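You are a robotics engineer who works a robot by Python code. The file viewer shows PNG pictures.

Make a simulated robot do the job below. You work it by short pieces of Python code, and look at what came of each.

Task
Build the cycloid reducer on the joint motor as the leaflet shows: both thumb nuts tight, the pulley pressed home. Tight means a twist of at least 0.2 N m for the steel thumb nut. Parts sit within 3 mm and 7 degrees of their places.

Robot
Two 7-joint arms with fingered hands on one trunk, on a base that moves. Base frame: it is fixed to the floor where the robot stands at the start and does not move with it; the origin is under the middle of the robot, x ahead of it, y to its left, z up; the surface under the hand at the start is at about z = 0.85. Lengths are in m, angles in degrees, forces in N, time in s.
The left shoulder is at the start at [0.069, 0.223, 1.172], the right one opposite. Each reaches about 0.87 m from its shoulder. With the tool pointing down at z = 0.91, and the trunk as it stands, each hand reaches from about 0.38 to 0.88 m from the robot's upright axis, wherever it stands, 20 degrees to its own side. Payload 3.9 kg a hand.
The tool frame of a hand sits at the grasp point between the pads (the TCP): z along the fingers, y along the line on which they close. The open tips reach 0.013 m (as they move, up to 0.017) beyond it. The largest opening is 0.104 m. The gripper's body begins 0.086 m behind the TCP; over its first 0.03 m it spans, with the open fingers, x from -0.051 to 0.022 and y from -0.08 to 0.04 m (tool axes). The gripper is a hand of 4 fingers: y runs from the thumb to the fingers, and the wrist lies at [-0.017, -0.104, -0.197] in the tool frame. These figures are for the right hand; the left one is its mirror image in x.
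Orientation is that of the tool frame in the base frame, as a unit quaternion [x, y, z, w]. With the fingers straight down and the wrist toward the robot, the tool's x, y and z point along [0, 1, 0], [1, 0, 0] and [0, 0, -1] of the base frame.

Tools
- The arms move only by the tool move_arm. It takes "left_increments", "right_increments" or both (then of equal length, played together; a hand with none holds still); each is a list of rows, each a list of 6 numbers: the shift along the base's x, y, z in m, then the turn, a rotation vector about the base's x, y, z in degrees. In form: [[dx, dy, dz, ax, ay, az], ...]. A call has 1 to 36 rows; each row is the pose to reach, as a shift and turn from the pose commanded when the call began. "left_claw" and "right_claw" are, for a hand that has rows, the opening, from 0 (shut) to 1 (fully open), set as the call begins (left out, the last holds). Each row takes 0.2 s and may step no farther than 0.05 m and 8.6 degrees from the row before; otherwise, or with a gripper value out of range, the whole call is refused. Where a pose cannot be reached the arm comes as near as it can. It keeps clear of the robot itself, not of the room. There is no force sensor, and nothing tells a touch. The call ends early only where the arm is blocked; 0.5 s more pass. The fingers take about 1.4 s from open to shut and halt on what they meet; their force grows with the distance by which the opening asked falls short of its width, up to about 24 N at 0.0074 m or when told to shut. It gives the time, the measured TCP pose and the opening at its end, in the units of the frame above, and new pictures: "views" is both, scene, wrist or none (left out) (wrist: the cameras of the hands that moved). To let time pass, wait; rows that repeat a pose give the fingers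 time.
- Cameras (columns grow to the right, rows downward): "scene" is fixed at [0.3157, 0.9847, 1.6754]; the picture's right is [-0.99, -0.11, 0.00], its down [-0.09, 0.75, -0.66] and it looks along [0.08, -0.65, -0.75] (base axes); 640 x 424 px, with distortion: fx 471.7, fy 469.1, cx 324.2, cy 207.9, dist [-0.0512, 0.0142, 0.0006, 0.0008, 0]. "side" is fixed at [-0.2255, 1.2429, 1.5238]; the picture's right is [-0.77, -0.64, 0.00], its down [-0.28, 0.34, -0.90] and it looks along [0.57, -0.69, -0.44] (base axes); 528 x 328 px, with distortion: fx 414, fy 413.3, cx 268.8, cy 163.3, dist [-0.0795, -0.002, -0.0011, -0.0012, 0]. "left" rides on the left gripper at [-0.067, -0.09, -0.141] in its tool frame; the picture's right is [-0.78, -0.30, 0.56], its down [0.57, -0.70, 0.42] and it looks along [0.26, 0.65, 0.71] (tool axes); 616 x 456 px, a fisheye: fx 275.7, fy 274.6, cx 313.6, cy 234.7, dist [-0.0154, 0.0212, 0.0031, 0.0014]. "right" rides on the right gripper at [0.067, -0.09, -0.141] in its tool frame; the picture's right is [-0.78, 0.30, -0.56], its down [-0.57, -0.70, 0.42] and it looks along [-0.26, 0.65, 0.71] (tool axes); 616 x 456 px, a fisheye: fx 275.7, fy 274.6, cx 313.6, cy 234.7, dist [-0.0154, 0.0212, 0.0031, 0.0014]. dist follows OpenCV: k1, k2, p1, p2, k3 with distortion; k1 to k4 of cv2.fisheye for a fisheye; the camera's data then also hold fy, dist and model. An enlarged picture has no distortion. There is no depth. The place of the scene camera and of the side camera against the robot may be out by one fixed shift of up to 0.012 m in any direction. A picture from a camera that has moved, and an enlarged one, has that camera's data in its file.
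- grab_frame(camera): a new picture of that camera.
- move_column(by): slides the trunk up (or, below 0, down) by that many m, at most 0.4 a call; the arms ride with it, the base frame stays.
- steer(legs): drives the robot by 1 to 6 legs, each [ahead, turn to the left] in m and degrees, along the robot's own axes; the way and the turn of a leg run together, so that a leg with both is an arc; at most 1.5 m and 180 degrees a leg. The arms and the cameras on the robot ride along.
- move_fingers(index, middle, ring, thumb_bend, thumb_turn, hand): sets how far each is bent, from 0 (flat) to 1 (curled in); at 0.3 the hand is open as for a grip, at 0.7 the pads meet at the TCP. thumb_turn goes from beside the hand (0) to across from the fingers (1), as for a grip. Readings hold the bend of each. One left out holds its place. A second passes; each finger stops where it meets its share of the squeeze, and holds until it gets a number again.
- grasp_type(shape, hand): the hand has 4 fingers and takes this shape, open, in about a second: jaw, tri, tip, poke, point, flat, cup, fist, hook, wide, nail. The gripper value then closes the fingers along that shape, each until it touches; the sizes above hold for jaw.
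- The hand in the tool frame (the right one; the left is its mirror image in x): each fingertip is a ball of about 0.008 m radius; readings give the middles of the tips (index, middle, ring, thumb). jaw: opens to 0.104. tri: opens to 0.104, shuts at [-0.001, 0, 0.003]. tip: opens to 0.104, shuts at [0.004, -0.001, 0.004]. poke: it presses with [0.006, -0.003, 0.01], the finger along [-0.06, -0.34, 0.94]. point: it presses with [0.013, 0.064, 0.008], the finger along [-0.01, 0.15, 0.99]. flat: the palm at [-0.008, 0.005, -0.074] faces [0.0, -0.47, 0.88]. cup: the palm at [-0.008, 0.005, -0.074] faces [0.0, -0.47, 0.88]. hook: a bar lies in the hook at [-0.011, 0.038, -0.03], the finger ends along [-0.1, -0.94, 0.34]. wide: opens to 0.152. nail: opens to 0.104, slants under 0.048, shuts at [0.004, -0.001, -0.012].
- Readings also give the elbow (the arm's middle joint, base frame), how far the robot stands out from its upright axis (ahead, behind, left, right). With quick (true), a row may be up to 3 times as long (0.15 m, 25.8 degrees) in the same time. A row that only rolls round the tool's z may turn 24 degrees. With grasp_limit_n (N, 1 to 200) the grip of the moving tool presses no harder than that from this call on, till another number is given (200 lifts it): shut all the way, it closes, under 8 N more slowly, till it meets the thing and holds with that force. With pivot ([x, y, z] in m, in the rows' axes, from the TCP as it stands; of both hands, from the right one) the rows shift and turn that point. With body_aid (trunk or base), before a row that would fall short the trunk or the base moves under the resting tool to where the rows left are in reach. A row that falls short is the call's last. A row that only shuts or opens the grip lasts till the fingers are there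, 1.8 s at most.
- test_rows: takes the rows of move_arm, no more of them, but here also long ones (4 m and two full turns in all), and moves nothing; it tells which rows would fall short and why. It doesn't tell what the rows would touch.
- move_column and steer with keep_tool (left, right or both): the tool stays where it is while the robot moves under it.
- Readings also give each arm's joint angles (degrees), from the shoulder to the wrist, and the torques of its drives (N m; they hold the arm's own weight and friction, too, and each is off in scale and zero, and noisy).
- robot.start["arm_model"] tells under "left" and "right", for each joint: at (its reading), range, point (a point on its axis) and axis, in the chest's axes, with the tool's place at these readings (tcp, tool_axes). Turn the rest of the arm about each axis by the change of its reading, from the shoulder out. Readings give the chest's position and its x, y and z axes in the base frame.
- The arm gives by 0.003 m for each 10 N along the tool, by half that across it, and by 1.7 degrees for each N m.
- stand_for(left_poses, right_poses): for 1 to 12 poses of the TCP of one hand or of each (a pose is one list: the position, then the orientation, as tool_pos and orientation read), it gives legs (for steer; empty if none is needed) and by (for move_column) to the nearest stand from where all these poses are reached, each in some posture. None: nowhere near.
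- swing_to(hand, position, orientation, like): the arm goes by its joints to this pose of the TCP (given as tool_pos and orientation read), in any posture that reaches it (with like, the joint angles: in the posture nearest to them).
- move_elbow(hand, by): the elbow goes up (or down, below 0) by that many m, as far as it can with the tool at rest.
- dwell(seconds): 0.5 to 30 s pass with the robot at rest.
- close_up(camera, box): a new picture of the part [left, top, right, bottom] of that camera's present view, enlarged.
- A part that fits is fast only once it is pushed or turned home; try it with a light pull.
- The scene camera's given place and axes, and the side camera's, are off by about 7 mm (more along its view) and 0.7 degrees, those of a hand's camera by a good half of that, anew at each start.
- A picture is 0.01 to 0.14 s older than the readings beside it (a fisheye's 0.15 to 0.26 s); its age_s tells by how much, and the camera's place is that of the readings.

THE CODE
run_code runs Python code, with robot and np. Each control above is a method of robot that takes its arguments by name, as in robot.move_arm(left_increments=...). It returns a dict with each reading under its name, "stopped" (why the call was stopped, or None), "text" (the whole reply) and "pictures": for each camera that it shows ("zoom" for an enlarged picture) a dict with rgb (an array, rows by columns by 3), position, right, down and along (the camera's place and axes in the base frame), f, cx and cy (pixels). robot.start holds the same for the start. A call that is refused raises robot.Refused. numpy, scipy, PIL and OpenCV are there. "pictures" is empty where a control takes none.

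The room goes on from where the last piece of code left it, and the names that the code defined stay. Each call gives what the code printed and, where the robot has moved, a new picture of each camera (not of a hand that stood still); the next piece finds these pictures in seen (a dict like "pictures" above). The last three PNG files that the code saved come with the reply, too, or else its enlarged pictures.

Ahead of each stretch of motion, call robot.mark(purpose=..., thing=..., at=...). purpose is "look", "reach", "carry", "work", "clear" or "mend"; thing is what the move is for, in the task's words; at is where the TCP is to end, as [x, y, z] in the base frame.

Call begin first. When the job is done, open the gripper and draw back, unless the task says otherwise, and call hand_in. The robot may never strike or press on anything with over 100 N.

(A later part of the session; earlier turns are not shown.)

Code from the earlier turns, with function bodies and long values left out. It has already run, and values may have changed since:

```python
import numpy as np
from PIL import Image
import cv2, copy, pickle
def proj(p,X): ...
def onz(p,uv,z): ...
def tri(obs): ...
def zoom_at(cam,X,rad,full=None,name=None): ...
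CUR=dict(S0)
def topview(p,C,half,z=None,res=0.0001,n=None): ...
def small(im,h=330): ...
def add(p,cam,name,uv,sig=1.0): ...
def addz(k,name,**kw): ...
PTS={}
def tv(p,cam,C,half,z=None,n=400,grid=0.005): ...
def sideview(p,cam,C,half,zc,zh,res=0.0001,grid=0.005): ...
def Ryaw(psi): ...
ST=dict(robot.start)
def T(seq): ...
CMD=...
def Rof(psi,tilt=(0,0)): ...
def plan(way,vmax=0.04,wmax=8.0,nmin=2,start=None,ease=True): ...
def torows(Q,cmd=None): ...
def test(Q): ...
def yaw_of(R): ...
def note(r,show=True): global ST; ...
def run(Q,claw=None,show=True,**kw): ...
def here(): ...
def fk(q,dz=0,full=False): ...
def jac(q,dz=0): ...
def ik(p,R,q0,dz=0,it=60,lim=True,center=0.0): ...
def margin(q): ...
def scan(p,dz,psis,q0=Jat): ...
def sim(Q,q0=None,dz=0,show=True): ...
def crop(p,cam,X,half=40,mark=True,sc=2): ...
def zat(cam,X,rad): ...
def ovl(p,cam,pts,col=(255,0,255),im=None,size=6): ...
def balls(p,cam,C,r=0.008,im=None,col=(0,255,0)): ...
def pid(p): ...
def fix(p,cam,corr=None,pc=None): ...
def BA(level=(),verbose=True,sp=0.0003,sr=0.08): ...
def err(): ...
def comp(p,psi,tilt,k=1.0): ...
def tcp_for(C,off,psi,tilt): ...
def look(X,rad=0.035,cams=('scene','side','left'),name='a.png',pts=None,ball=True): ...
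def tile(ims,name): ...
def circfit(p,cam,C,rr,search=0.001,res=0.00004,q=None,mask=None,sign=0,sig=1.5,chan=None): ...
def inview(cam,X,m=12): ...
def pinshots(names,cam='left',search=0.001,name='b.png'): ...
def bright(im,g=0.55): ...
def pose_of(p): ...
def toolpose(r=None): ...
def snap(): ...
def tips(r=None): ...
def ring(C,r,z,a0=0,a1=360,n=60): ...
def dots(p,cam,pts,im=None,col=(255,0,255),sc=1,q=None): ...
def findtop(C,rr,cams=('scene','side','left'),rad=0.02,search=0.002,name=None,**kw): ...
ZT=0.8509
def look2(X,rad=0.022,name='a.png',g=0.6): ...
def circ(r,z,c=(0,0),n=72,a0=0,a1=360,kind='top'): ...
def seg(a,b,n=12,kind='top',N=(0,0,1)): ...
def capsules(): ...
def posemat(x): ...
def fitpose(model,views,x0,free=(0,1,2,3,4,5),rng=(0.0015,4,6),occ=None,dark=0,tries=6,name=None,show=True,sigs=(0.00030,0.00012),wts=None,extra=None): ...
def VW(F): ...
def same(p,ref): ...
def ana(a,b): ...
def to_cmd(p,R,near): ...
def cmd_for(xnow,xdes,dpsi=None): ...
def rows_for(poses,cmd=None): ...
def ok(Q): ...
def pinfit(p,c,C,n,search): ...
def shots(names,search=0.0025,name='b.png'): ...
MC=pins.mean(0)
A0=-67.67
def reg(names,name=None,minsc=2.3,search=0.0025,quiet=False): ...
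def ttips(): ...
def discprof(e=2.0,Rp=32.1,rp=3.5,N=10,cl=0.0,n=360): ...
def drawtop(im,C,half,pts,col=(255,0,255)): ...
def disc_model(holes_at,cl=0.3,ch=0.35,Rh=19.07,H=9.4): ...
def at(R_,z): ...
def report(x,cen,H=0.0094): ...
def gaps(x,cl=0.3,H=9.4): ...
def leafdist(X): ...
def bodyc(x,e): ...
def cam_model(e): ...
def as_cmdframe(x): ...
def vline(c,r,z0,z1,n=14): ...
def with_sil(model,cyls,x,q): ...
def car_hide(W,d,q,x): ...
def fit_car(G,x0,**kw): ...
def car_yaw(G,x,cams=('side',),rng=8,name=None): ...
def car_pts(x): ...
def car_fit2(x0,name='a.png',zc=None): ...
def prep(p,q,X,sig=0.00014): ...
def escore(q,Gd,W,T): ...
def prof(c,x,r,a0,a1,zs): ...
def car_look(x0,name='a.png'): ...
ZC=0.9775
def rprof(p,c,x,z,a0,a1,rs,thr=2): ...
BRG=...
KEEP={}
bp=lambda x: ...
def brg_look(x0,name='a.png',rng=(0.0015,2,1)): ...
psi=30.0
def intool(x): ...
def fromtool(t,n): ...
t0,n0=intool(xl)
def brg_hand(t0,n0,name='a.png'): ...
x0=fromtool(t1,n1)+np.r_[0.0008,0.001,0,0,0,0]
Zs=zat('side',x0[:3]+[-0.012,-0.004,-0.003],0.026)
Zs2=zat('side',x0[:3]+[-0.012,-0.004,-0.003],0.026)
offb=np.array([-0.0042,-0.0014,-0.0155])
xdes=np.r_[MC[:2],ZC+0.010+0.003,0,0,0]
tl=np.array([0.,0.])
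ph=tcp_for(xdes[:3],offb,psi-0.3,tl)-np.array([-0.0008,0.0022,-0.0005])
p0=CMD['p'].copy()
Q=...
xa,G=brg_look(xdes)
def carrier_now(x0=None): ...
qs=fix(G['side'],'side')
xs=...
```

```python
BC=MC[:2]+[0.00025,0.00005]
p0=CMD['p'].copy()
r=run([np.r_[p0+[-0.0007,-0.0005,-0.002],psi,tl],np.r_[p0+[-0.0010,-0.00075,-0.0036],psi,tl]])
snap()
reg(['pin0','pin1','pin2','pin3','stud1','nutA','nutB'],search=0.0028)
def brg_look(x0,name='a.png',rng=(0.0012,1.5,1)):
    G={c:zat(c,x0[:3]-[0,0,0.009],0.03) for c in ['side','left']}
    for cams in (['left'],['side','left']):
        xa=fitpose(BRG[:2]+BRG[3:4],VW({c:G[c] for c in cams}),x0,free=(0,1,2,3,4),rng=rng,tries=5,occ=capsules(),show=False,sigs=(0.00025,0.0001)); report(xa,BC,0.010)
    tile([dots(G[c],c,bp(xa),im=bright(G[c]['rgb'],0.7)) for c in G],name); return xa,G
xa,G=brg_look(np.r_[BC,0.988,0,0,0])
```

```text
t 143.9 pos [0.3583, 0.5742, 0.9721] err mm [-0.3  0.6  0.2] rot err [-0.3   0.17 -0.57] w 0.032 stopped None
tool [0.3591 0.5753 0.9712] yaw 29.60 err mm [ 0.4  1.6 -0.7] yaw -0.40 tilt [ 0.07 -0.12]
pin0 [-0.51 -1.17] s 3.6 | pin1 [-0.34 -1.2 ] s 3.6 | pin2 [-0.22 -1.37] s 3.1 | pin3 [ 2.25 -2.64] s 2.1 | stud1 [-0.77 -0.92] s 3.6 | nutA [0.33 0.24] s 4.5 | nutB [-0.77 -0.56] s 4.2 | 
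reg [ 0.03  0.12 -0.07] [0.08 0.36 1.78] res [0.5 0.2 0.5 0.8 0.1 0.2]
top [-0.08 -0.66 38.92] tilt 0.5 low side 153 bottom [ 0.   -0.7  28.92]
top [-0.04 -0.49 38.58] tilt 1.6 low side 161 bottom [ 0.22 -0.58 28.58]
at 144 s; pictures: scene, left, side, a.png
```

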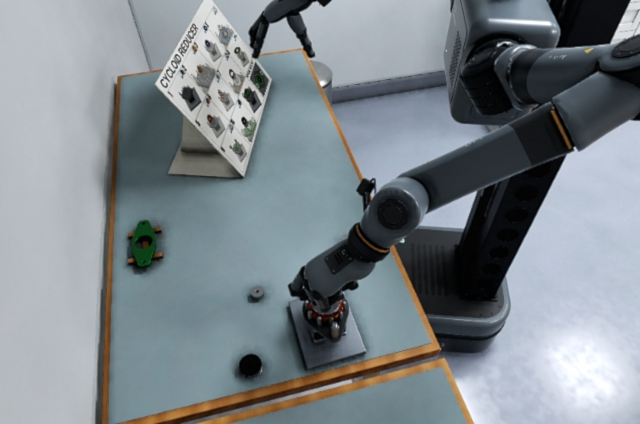

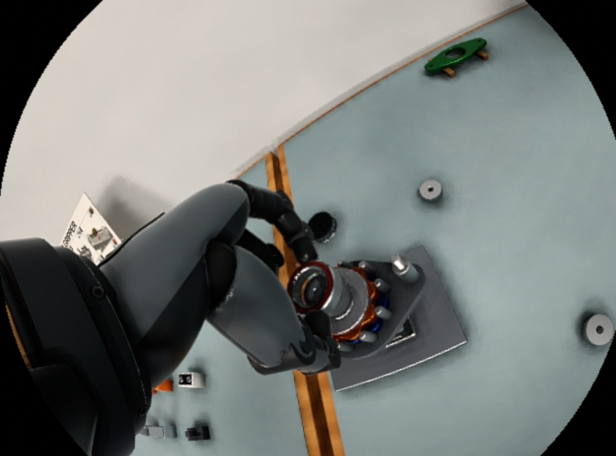

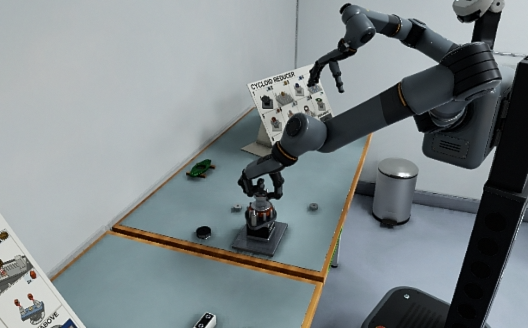

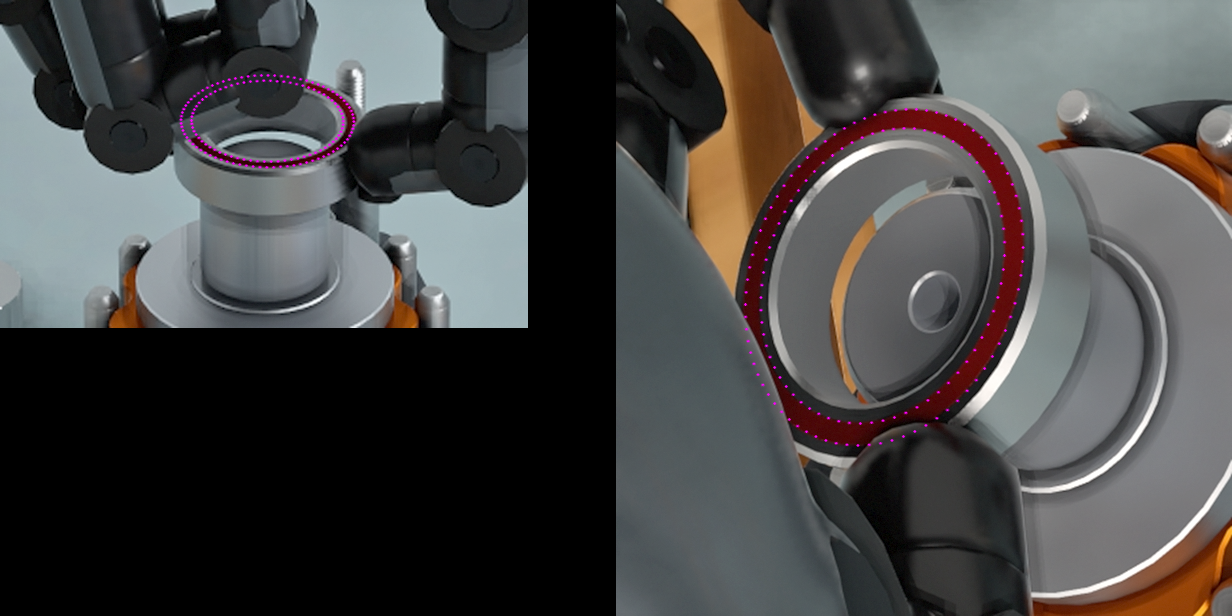

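```python
p0=CMD['p'].copy()
r=run([np.r_[p0+[0,0.0005,dz],psi,tl] for dz in (-0.001,-0.0025,-0.004,-0.006,-0.009)])
snap()
t3,n3,im3=brg_hand(t0,n0)
reg(['pin0','pin1','pin2','stud1','nutA','nutB'],search=0.0028)
xa,G=brg_look(np.r_[BC,0.9792,0,0,0])
```

```text
t 145.2 pos [0.3592, 0.5748, 0.9622] err mm [ 0.6  0.7 -0.7] rot err [-0.3   0.17 -0.57] w 0.029 stopped None
tool [0.3592 0.5758 0.9636] yaw 29.52 err mm [0.6 1.6 0.7] yaw -0.48 tilt [ 0.01 -0.13]
in tool [ -4.41  -1.23 -15.39] as pure slide [-0.11  0.08 -0.28] tilt [-0.5 -1.4]
pin0 [ 0.05 -0.98] s 3.7 | pin1 [ 0.15 -1.03] s 3.4 | pin2 [ 0.23 -1.15] s 2.9 | stud1 [-0.23 -0.81] s 3.7 | nutA [0.67 0.43] s 3.4 | nutB [ 0.14 -0.61] s 3.9 | 
reg [-0.03  0.21 -0.  ] [-0.38  0.37  1.36] res [0.7 0.3 0.8 0.7 0.3 0.6]
top [ 0.51  0.33 29.67] tilt 2.4 low side -141 bottom [ 0.83  0.59 19.67]
top [ 0.14 -0.3  30.58] tilt 2.2 low side -145 bottom [ 0.45 -0.08 20.59]
at 145 s; pictures: scene, left, side, a.png
```

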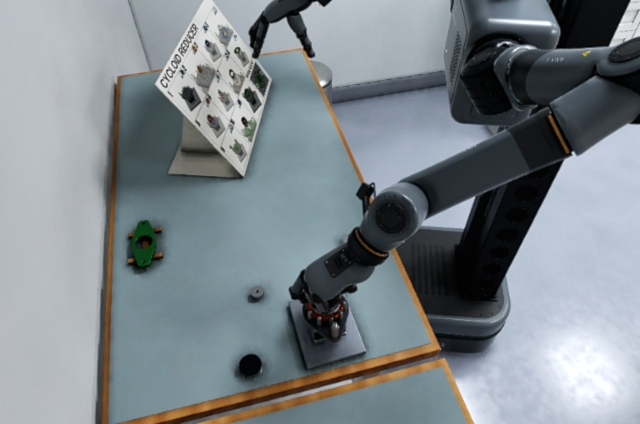

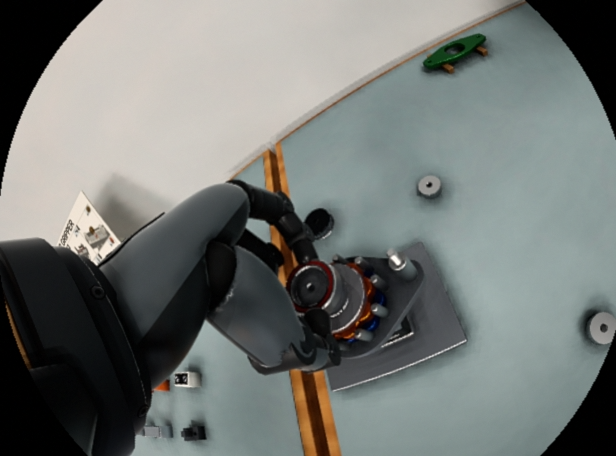

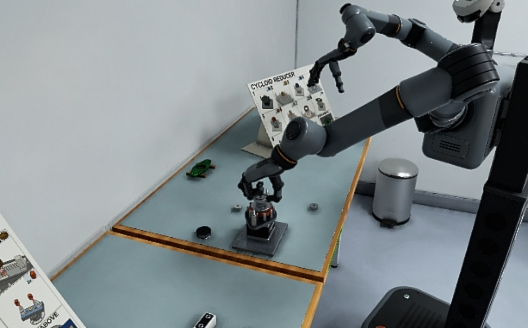

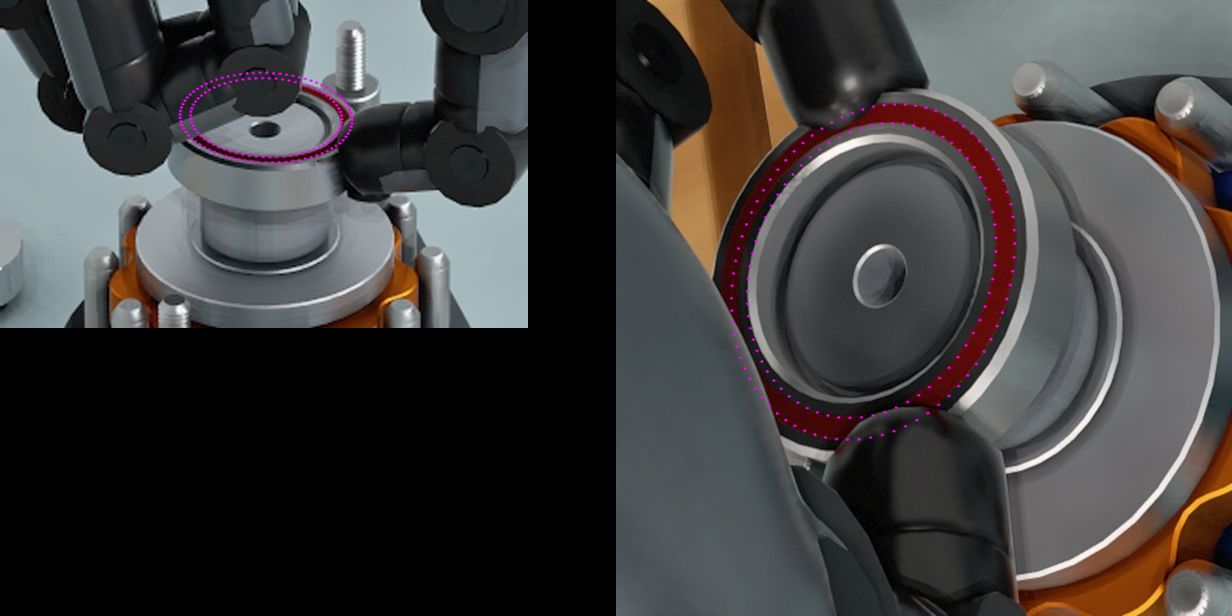

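```python
print(np.array(ST['left_fingertips'])*1000)
p0=CMD['p'].copy()
r=run([np.r_[p0+[-0.0001,0.0,dz],psi,tl] for dz in (-0.002,-0.005,-0.008,-0.011,-0.0135,-0.015)])
snap(); print(np.array(ST['left_fingertips'])*1000)
reg(['pin0','pin1','pin2','stud1','nutA','nutB'],search=0.0028)
xa,G=brg_look(np.r_[BC,0.965,0,0,0],rng=(0.0015,3,1))
```

```text
[[ -9.1  21.1 -11.9]
 [ 11.1  -2.1 -56. ]
 [ 29.9  -4.4 -64.8]
 [  0.5 -25.5 -12.8]]
t 146.8 pos [0.3586, 0.5752, 0.9476] err mm [ 0.1  1.1 -0.3] rot err [-0.3   0.17 -0.57] w 0.0266 stopped None
tool [0.3582 0.5762 0.9483] yaw 29.62 err mm [-0.4  2.1  0.4] yaw -0.38 tilt [ 0.02 -0.09]
[[ -9.2  19.3 -11.8]
 [ 11.1  -2.1 -56. ]
 [ 29.9  -4.4 -64.8]
 [ -0.9 -22.8 -13.1]]
pin0 [ 0.21 -0.27] s 3.8 | pin1 [ 0.26 -0.34] s 3.2 | pin2 [-2.73  2.19] s 3.0 | stud1 [-0.01 -0.14] s 3.4 | nutB [0.44 0.14] s 4.1 | 
reg [ 0.01  0.12 -0.04] [-0.38 -0.09  0.64] res [ 0.4  0.6 40.8  0.8  0.4]
top [-0.84  0.03 14.96] tilt 2.7 low side -152 bottom [-0.42  0.25  4.97]
top [-0.95 -0.21 15.26] tilt 2.1 low side -152 bottom [-0.63 -0.04  5.27]
at 147 s; pictures: scene, left, side, a.png
```

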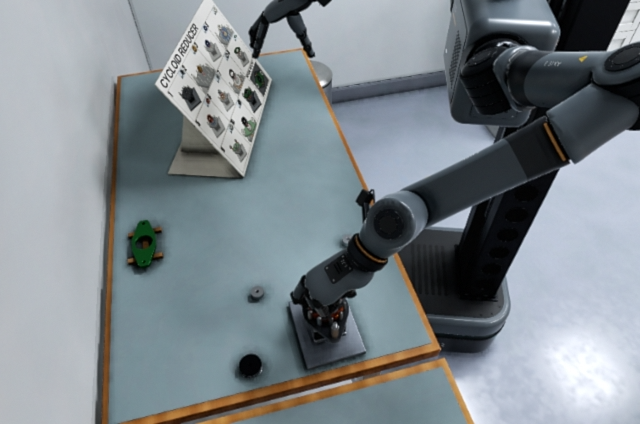

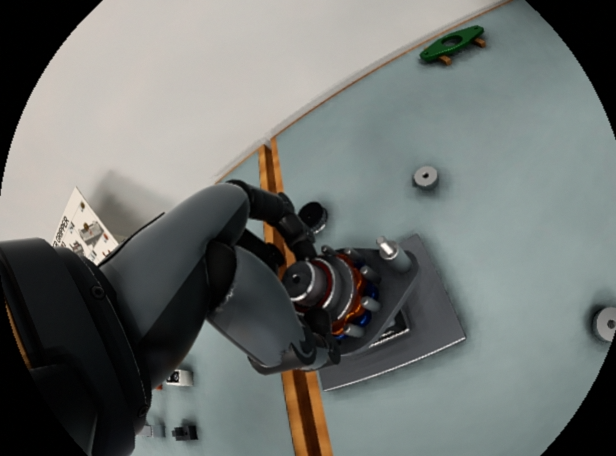

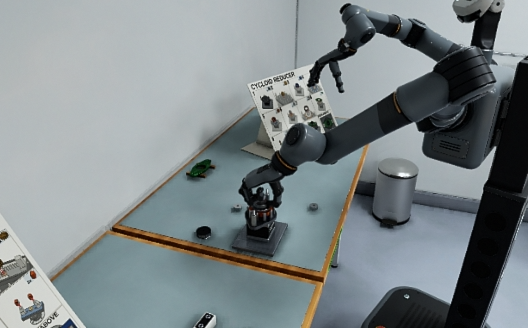

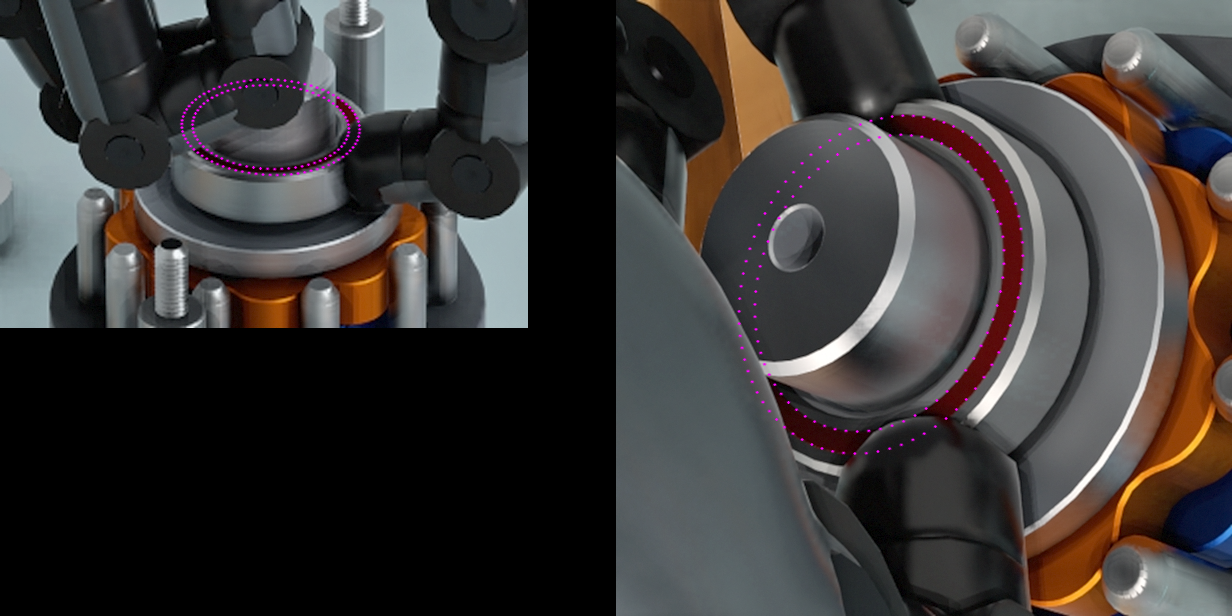

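```python
gc=(PTS['g1']+PTS['g2'])/2
Gc={c:zat(c,gc-[0,0,0.004],0.07) for c in ['scene','side']}; Gc['left']=KEEP['cover_l1']
q=fix(CUR['scene'],'scene')
for uv in ([113,140],[108,240],[103,360]): print(np.array(onz(q,np.array(uv,float),ZT)).ravel())
tile([bright(Gc[c]['rgb'],0.6) for c in Gc],'a.png')
```

```text
[0.9822 0.0821 0.8509]
[0.8577 0.4099 0.8509]
[0.7567 0.6769 0.8509]
at 147 s; pictures: a.png
```

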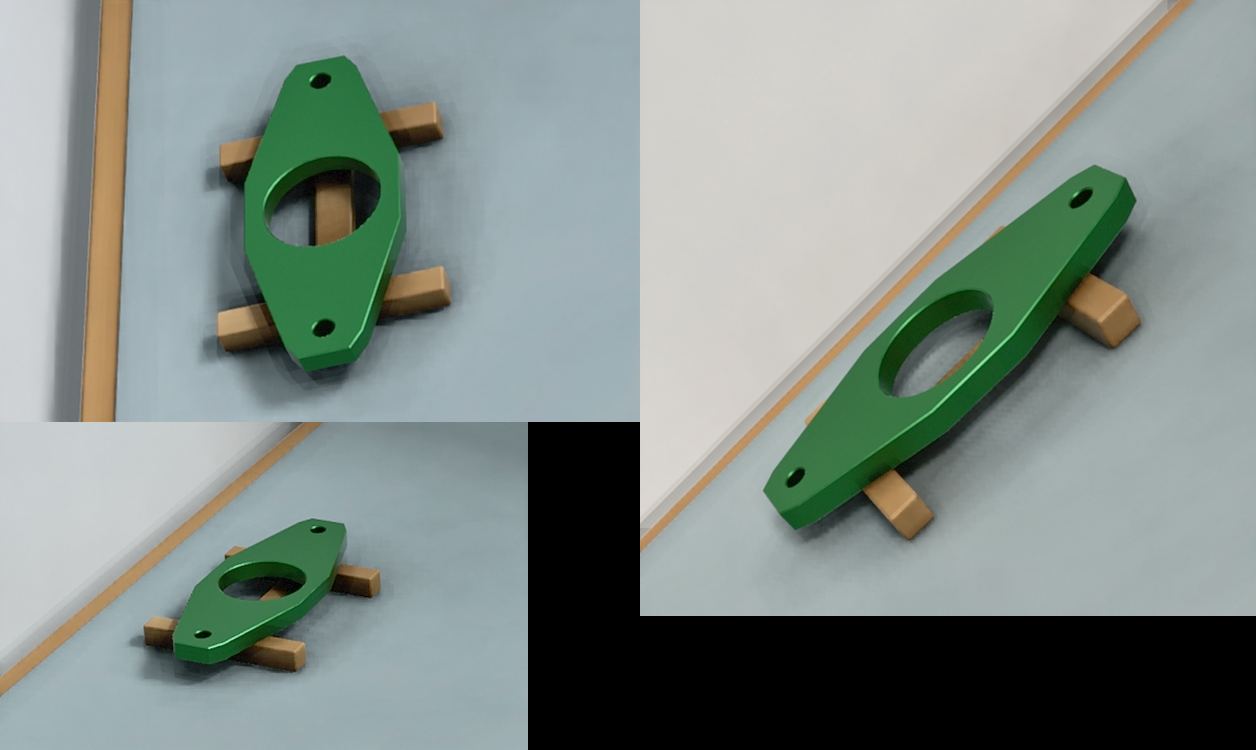

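```python
def rect(p,cam,C,yaw,z,hx,hy,ppm=7,q=None):
    q=q or fix(p,cam); xs=(np.arange(int(2*hx*ppm))+0.5)/ppm-hx; ys=hy-(np.arange(int(2*hy*ppm))+0.5)/ppm
    X,Y=np.meshgrid(xs,ys); a=np.radians(yaw); W=np.c_[C[0]+(X*np.cos(a)-Y*np.sin(a)).ravel()/1000,C[1]+(X*np.sin(a)+Y*np.cos(a)).ravel()/1000,np.full(X.size,z)]
    uv=proj(q,W).astype(np.float32); im=cv2.remap(bright(p['rgb'],0.6),uv[:,0].reshape(X.shape),uv[:,1].reshape(X.shape),cv2.INTER_CUBIC)
    ov=im.copy()
    for k in range(-int(hx//10)*10,int(hx)+1,10): u=int((k+hx)*ppm); cv2.line(ov,(u,0),(u,im.shape[0]),(255,255,0) if k==0 else (255,255,255),1)
    for k in range(-int(hy//10)*10,int(hy)+1,10): u=int((hy-k)*ppm); cv2.line(ov,(0,u),(im.shape[1],u),(255,255,0) if k==0 else (255,255,255),1)
    return cv2.addWeighted(im,0.65,ov,0.35,0)
Image.fromarray(np.concatenate([rect(Gc[c],c,gc,110.7,0.8687,70,30,8) for c in ['scene','side']],0)).save('a.png')
```

```text
at 147 s; pictures: a.png
```

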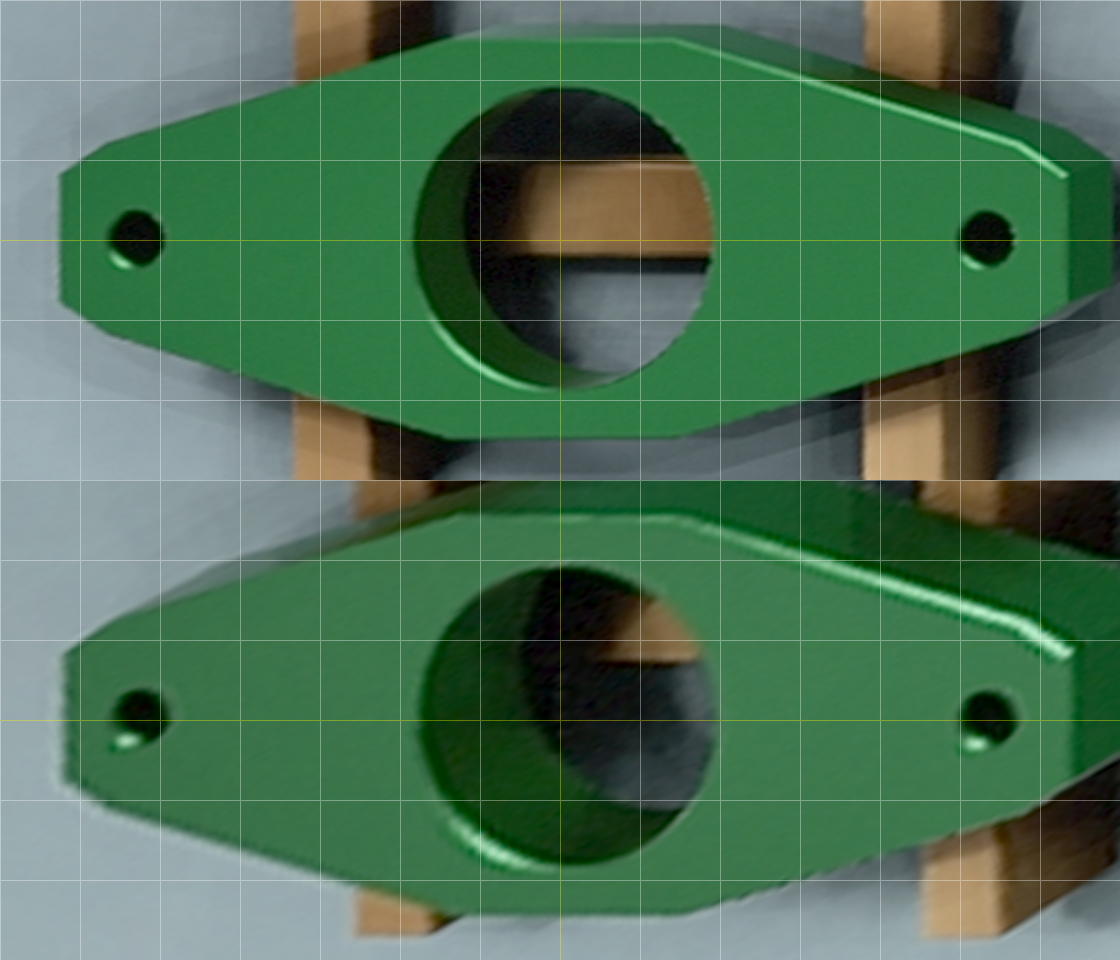

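```python
poly=[(63,-8),(63,8),(57,12),(14,25),(-14,25),(-57,12),(-63,8),(-63,-8),(-57,-12),(-14,-25),(14,-25),(57,-12)]
def edge(a,b,z,kind,step=1.5):
    a=np.array(a,float); b=np.array(b,float); L=np.linalg.norm(b-a); n=max(3,int(L/step)); t=(np.arange(n)+0.5)/n; T=(b-a)/L
    return dict(P=np.c_[a+t[:,None]*(b-a),np.full(n,z)]/1000,T=np.tile(np.r_[T,0],(n,1)),N=np.tile([T[1],-T[0],0],(n,1)),kind=kind)
COVT=[edge(poly[i],poly[(i+1)%12],-0.15,'top') for i in range(12)]+[circ(18.9,-0.1,n=80),circ(3.6,-0.1,(53,0),n=24),circ(3.6,-0.1,(-53,0),n=24)]
COV=COVT+[edge(poly[i],poly[(i+1)%12],-7.85,'near') for i in range(12)]
cp=lambda x:np.concatenate([m['P'] for m in COVT])@posemat(x).T+x[:3]
xv=fitpose(COV,VW({c:Gc[c] for c in ['scene','side']}),np.r_[gc,0,0,110.7],free=(0,1,2,5),rng=(0.001,1,1),tries=4,name='a.png')
xvl=fitpose(COV,VW({'left':Gc['left']}),xv,free=(0,1,5),rng=(0.003,1,1),tries=4); print(KEEP['l1_corr'])
psi=xv[5]-90; tl=np.array([-0.5,0.0])
pg=tcp_for(xv[:3],(0.0008,-0.0005,0),psi,(0,0))+np.array([0.0008,-0.001,0]); pg[2]=xv[2]-0.0006
p0=CMD['p'].copy()
Qa=plan([(p0+[0,0,0.05],28)],vmax=0.025)
st=dict(p=Qa[-1,:3],psi=28,tilt=np.zeros(2))
Qb=plan([(p0+[0.10,-0.04,0.058],26),(pg+[-0.07,0.025,0.085],psi+0.5,tl),(pg+[0,0,0.028],psi,tl)],vmax=0.04,start=st)
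print(pg,np.round(Qb[:,:4],3).tolist()); ok(np.r_[Qa,Qb,[np.r_[pg,psi,tl]]])
```

```text
fit [0.7665 0.4195 0.8683] tilt [0. 0.] yaw 110.7 score 10.1 [381, 406]
fit [0.7655 0.4201 0.8683] tilt [0. 0.] yaw 110.7 score 9.4 [400]
[0.0024 0.0006 0.    ]
[0.768  0.418  0.8677] [[0.376, 0.567, 1.0, 27.656], [0.405, 0.555, 1.004, 27.068], [0.44, 0.541, 1.006, 26.371], [0.475, 0.528, 1.006, 25.66], [0.51, 0.514, 1.003, 24.889], [0.545, 0.501, 0.998, 24.088], [0.579, 0.488, 0.991, 23.297], [0.613, 0.475, 0.982, 22.552], [0.647, 0.462, 0.972, 21.894], [0.68, 0.449, 0.96, 21.373], [0.713, 0.438, 0.945, 21.037], [0.741, 0.428, 0.923, 20.807], [0.759, 0.421, 0.905, 20.704], [0.768, 0.418, 0.896, 20.672]]
19 rows: every row is in reach
at 147 s; pictures: scene, side, a.png
```

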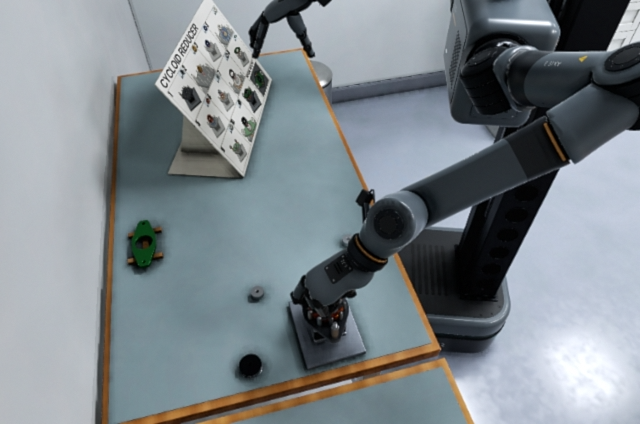

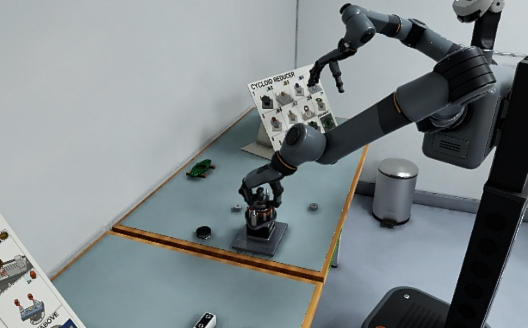

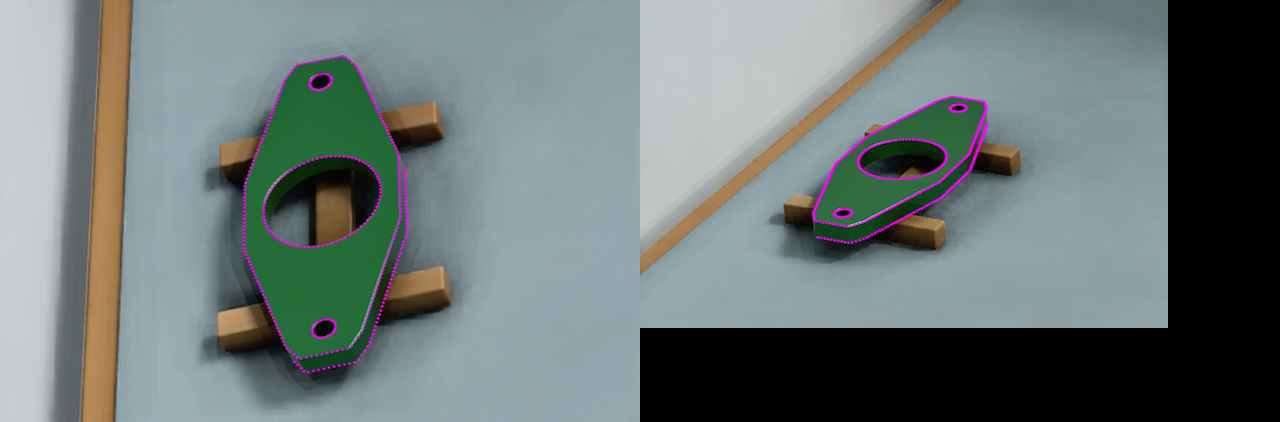

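```python
robot.mark(purpose="clear",thing="bearing",at=[float(v) for v in Qa[-1,:3]])
r=run([np.r_[CMD['p']+[0,0,0.0003],CMD['psi'],CMD['tilt']]]*3,claw=0.44)
r=run(Qa)
snap()
reg(['pin0','pin1','pin2','pin3','stud1','nutA','nutB'],search=0.0028)
G={c:zat(c,np.r_[BC,0.961],0.034) for c in ['scene','side','left']}
for cams in (['side','left'],):
    xa=fitpose(BRG[:2]+BRG[3:4],VW({c:G[c] for c in cams}),np.r_[BC,0.964,0,0,0],free=(0,1,2,3,4),rng=(0.001,2,1),tries=5,occ=capsules(),sigs=(0.00025,0.0001)); report(xa,BC,0.010)
tile([dots(G[c],c,bp(xa),im=bright(G[c]['rgb'],0.7)) for c in ['side','left']],'a.png')
```

```text
t 148.7 pos [0.355, 0.576, 0.9506] err mm [-3.5  1.9  2.4] rot err [-0.1   0.06 -0.26] w 0.0469 stopped None
t 150.0 pos [0.3577, 0.5729, 0.9992] err mm [-0.8 -1.2  1.3] rot err [-0.26  0.02 -0.1 ] w 0.0468 stopped None
tool [0.3566 0.576  0.9993] yaw 27.91 err mm [-1.9  1.9  1.4] yaw -0.09 tilt [-0.19 -0.29]
pin0 [-1.81  0.21] s 3.7 | pin1 [-1.9   0.13] s 3.3 | pin2 [-2.04  0.14] s 2.8 | pin3 [-2.15  0.33] s 2.9 | stud1 [-1.87  0.24] s 3.1 | nutA [-1.43  0.04] s 4.1 | nutB [-0.93  0.35] s 3.9 | 
reg [-0.07  0.2  -0.09] [ 2.29 -0.01 -0.64] res [0.7 0.7 0.6 1.7 0.4 0.4 0.7]
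fit [0.3596 0.572  0.9642] tilt [0.6 0.2] yaw 0.0 score 8.6 [184, 179]
top [-0.33 -0.31 14.74] tilt 0.7 low side -72 bottom [-0.37 -0.2   4.74]
at 150 s; pictures: scene, left, side, a.png
```

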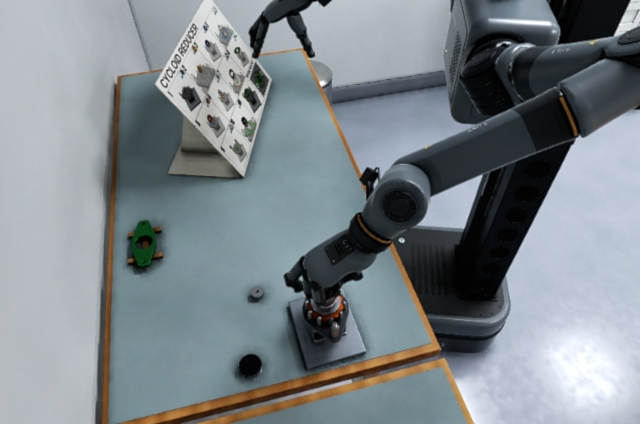

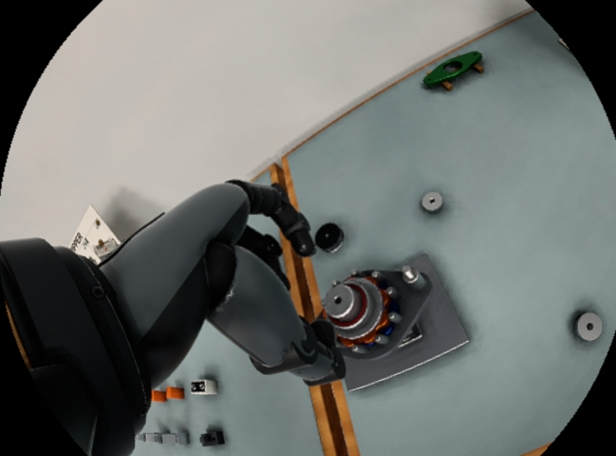

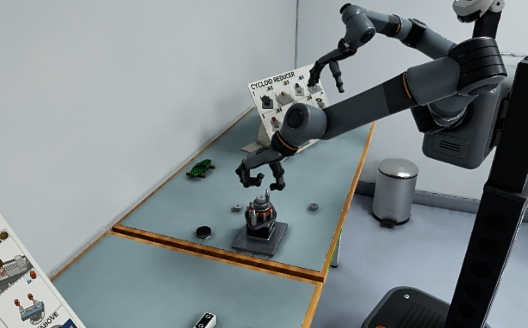

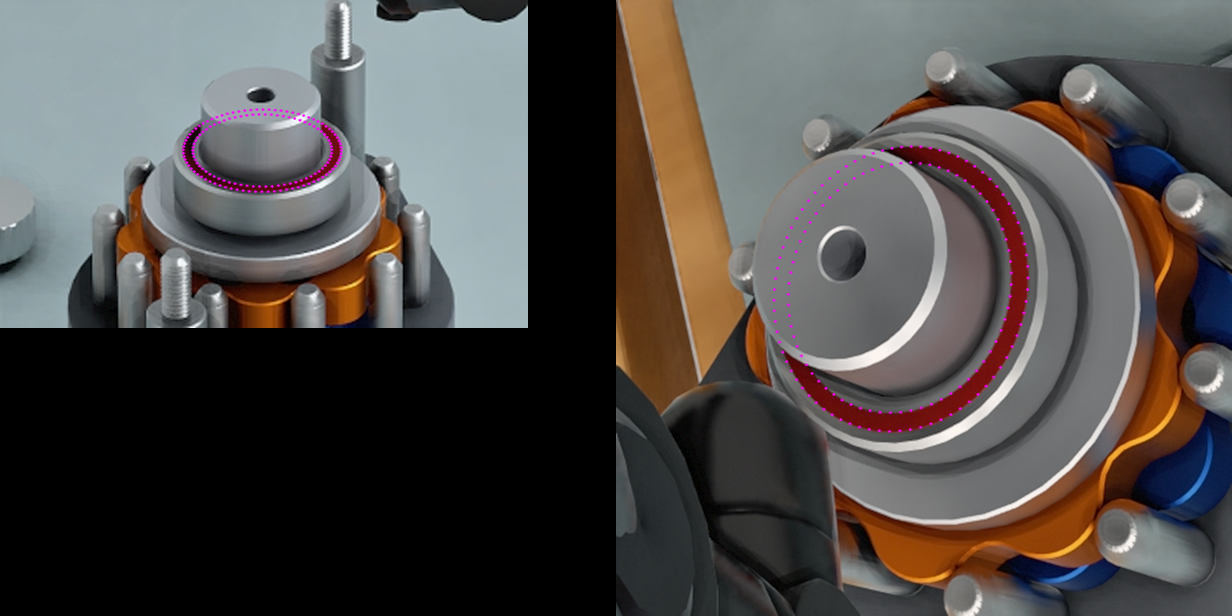

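```python
def motor_check(names=('stud1','stud2','pin3','pin8'),cams=('side','scene')):
    for c in cams:
        out=[]
        for n in names:
            p=zat(c,PTS[n],0.012); X,rad,sc,im=pinfit(p,c,PTS[n],n,0.002); out.append('%s %s s%.1f'%(n,np.round((X-PTS[n])[:2]*1000,2),sc))
        print(c,' | '.join(out))
motor_check(cams=('side',))
robot.mark(purpose="reach",thing="green cover",at=[float(v) for v in pg])
note(robot.grasp_type(shape='tri',hand='left'),False)
r=run(Qb,claw=0.63,grasp_limit_n=16)
snap()
print(np.array(ST['left_fingertips'])*1000)
G={'left':zat('left',xv[:3],0.075)}
xl=fitpose(COV,VW(G),xv,free=(0,1,5),rng=(0.003,1,1.5),tries=4,occ=capsules())
p,R=toolpose(); print('in tool',(xl[:3]-p)@R*1000,'yaw diff %.2f'%(xl[5]-90-yaw_of(R)))
F=look2(xv[:3]+[0,0,0.01],rad=0.07)
print(tips())
```

```text
side stud1 [-2.38  2.36] s2.3 | stud2 [ 0.95 -0.37] s2.4 | pin3 [ 0.43 -0.47] s3.1 | pin8 [-2.32  1.12] s2.2
t 154.3 pos [0.7667, 0.4186, 0.8971] err mm [-1.3  0.6  1.4] rot err [-0.25 -0.04 -0.47] w 0.0666 stopped None
tool [0.7656 0.4189 0.8963] yaw 20.34 err mm [-2.4  0.9  0.6] yaw -0.33 tilt [-0.2  -0.18]
[[-10.4  40.4   3.9]
 [ 11.5  40.4   4. ]
 [ 29.4  -6.3 -54.7]
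 [ -0.5 -41.5   3.2]]
fit [0.764  0.4194 0.8683] tilt [0. 0.] yaw 110.7 score 6.6 [378]
in tool [ 1.1172 -1.6895 27.938 ] yaw diff 0.39
[[0.8072 0.4232 0.8929]
 [0.7996 0.4437 0.8928]
 [0.7488 0.4442 0.9508]
 [0.727  0.404  0.8926]]
at 154 s; pictures: scene, left, side, a.png
```

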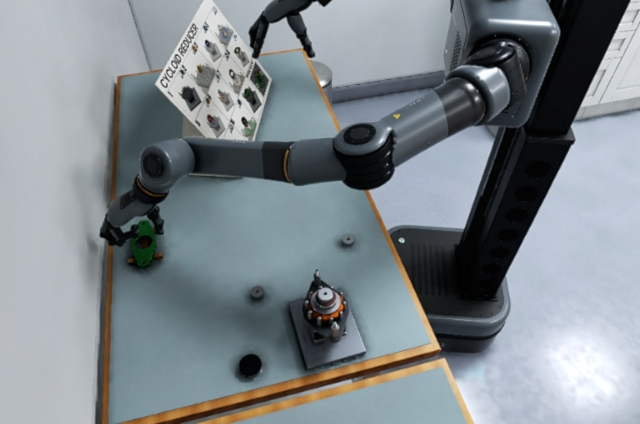

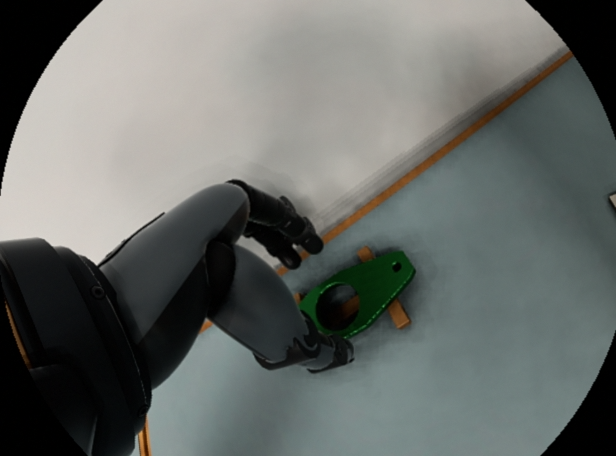

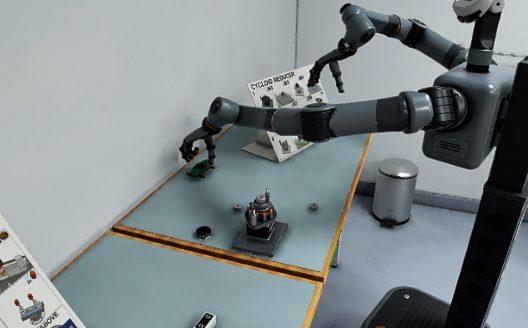

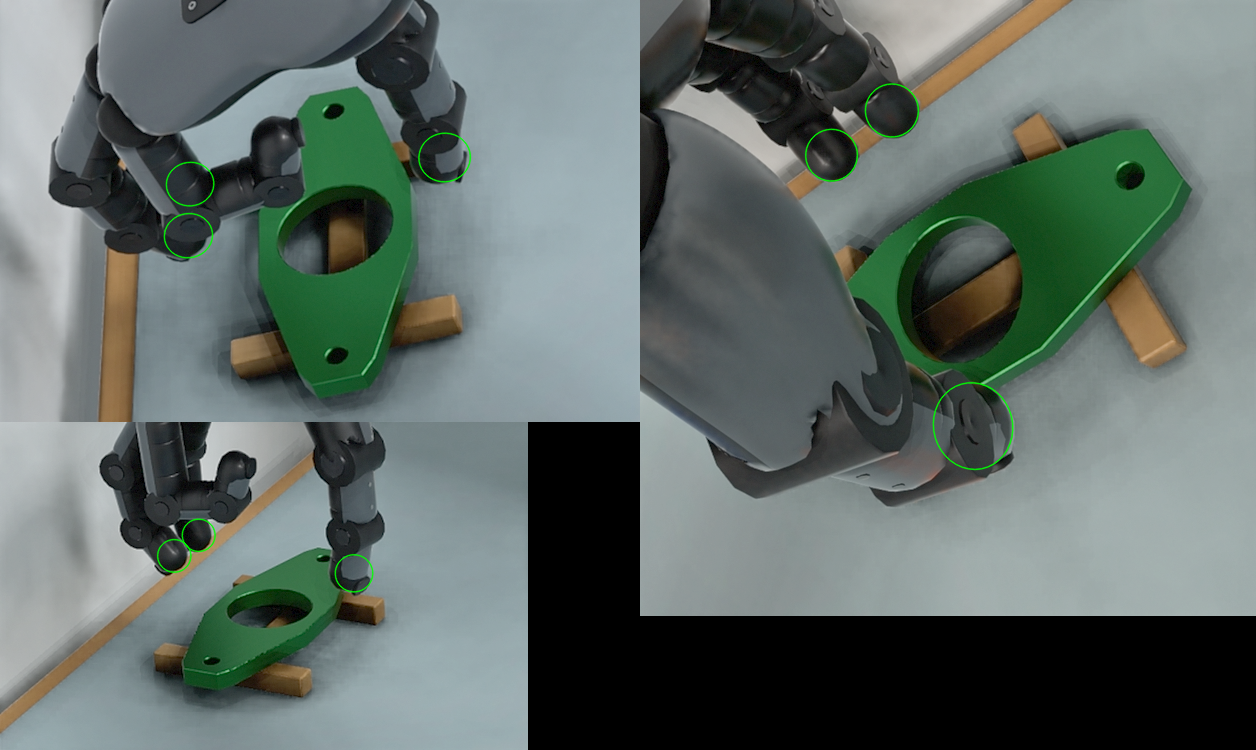

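```python
Gm={c:zat(c,np.r_[MC[:2],0.955],0.062) for c in ['scene','side']}
KEEP['motor_after_bearing']=Gm
a0=np.radians(A0)
MOT=[circ(6,0,(52.9,0),n=30),circ(6,0,(-52.9,0),n=30),circ(11.55,20.5,n=50),circ(14.5,7.2,n=50,kind='near'),circ(16.5,7.2,n=60,kind='near')]
for k in (0,1):
    s=[1,-1][k]; x0=np.r_[MC[:2]+s*0.0529*np.array([np.cos(a0),np.sin(a0)]),0.957,0,0,0]
    fitpose([circ(5.8,0,n=40)],VW(Gm),x0,free=(0,1,2),rng=(0.001,1,1),tries=4,sigs=(0.0003,0.0002)); print('  expected',np.round(x0[:2],4))
pg=pg+np.array([-0.001,0.00025,-0.0005]); psi=psi+0.35
Q=plan([(pg,psi,tl)],vmax=0.012)
r=run(Q)
r=run([Q[-1]],claw=0.0,grasp_limit_n=14)
snap()
print(np.array(ST['left_fingertips'])*1000)
G={c:zat(c,xv[:3],0.07) for c in ['scene','side','left']}
xg=fitpose(COV,VW({c:G[c] for c in ['scene','side']}),xv,rng=(0.0015,2,2),tries=4,occ=capsules())
xl=fitpose(COV,VW({'left':G['left']}),xg,free=(0,1,3,4,5),rng=(0.003,1,1),tries=4,occ=capsules())
print(intool(xl))
Zs=zat('side',xv[:3],0.045)
tile([bright(Zs['rgb'],0.6),dots(G['left'],'left',cp(xl),im=bright(G['left']['rgb'],0.7)),dots(G['scene'],'scene',cp(xg),im=bright(G['scene']['rgb'],0.7))],'a.png')
```

```text
fit [0.3799 0.5238 0.9579] tilt [0. 0.] yaw 0.0 score 8.8 [40, 40]
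  expected [0.3798 0.5233]
fit [0.3393 0.6221 0.9584] tilt [0. 0.] yaw 0.0 score 9.4 [40, 40]
  expected [0.3396 0.6212]
t 155.4 pos [0.7655, 0.4187, 0.8665] err mm [-1.5  0.5 -0.7] rot err [-0.18  0.05 -0.25] w 0.0666 stopped None
t 157.3 pos [0.7659, 0.4184, 0.8661] err mm [-1.1  0.2 -1.1] rot err [-0.18  0.05 -0.25] w 0.0425 stopped None
tool [0.7663 0.4199 0.8674] yaw 20.85 err mm [-0.7  1.6  0.1] yaw -0.17 tilt [-0.17 -0.16]
[[ -8.1  26.5   4.2]
 [ 11.2  28.4   3.7]
 [ 30.3  -7.2 -60.2]
 [ -0.1 -34.3   3.1]]
fit [0.7648 0.4191 0.8685] tilt [-0.7  0.7] yaw 110.8 score 6.9 [366, 379]
fit [0.7638 0.4193 0.8685] tilt [0.8 0. ] yaw 111.4 score 5.9 [381]
(array([ 0.3544, -2.5942, -1.1379]), array([-0.9211,  0.4318]))
at 157 s; pictures: scene, left, side, a.png
```

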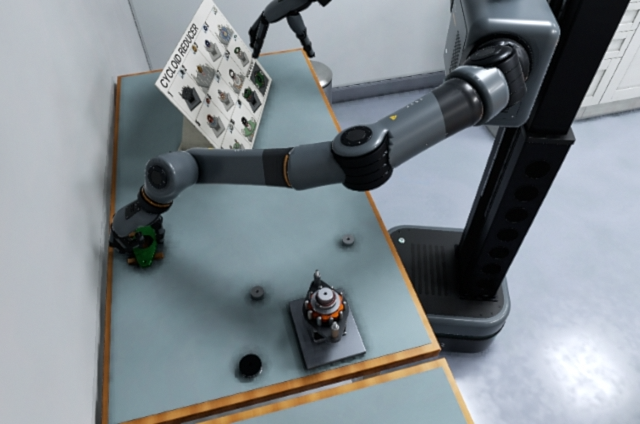

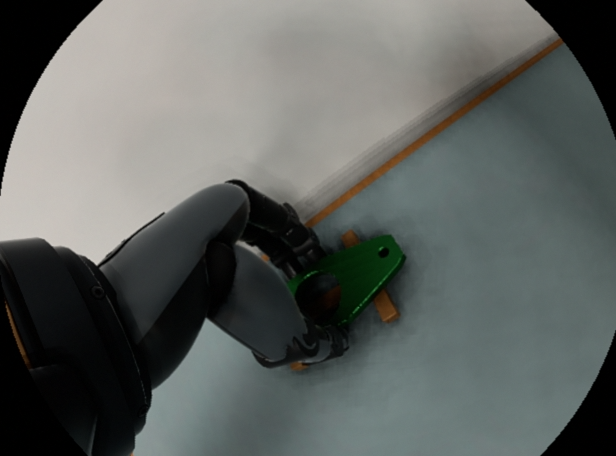

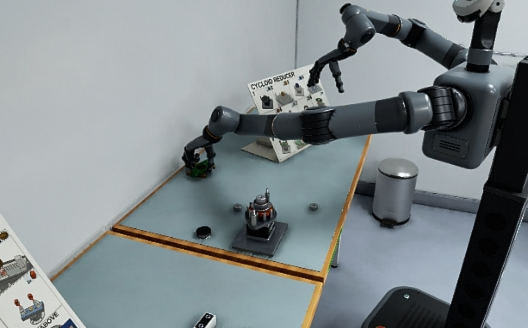

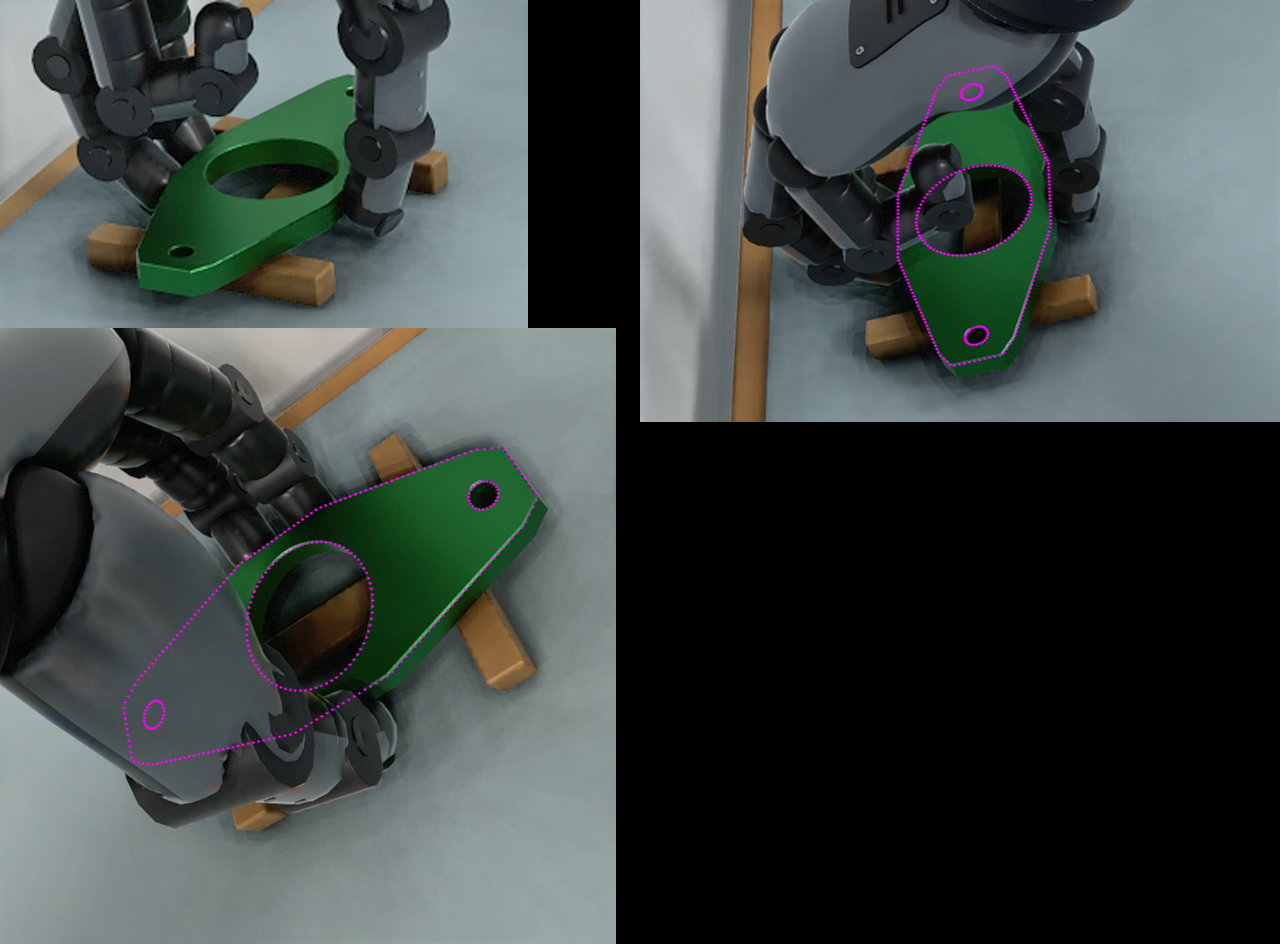

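```python
robot.mark(purpose="carry",thing="green cover",at=[0.3625,0.571,0.965])
tc0,nc0=intool(xl)
p0=CMD['p'].copy()
r=run([np.r_[p0+[0,0,dz],psi,tl] for dz in (0.003,0.008,0.015)])
snap(); print(np.array(ST['left_fingertips'])*1000)
x0=xg+np.array([0,0,0.0145,0,0,0])
G={c:zat(c,x0[:3],0.07) for c in ['scene','side','left']}
xg2=fitpose(COV,VW({c:G[c] for c in ['scene','side']}),x0,rng=(0.0015,2,2),tries=6,occ=capsules())
xl=fitpose(COV,VW({'left':G['left']}),xg2,free=(0,1,3,4,5),rng=(0.003,1,1),tries=4,occ=capsules())
print(intool(xl))
tile([dots(G['side'],'side',cp(xg2),im=bright(G['side']['rgb'],0.7)),dots(G['left'],'left',cp(xl),im=bright(G['left']['rgb'],0.7)),dots(G['scene'],'scene',cp(xg2),im=bright(G['scene']['rgb'],0.7))],'a.png')
```

```text
t 159.0 pos [0.7659, 0.4188, 0.8813] err mm [-1.1  0.6 -0.9] rot err [-0.18  0.05 -0.25] w 0.0425 stopped None
tool [0.7666 0.4202 0.8809] yaw 20.81 err mm [-0.4  2.  -1.4] yaw -0.21 tilt [-0.15 -0.15]
[[ -8.1  26.5   4.2]
 [ 11.6  27.4   3.6]
 [ 30.4  -5.2 -63.6]
 [ -0.1 -34.3   3.1]]
fit [0.7644 0.4193 0.8835] tilt [-0.3  0.7] yaw 110.7 score 7.0 [363, 382]
fit [0.7632 0.4192 0.8835] tilt [-0.6  1.8] yaw 111.3 score 6.2 [386]
(array([ 0.2527, -3.568 , -2.641 ]), array([-0.2717,  2.5742]))
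at 159 s; pictures: scene, left, side, a.png
```

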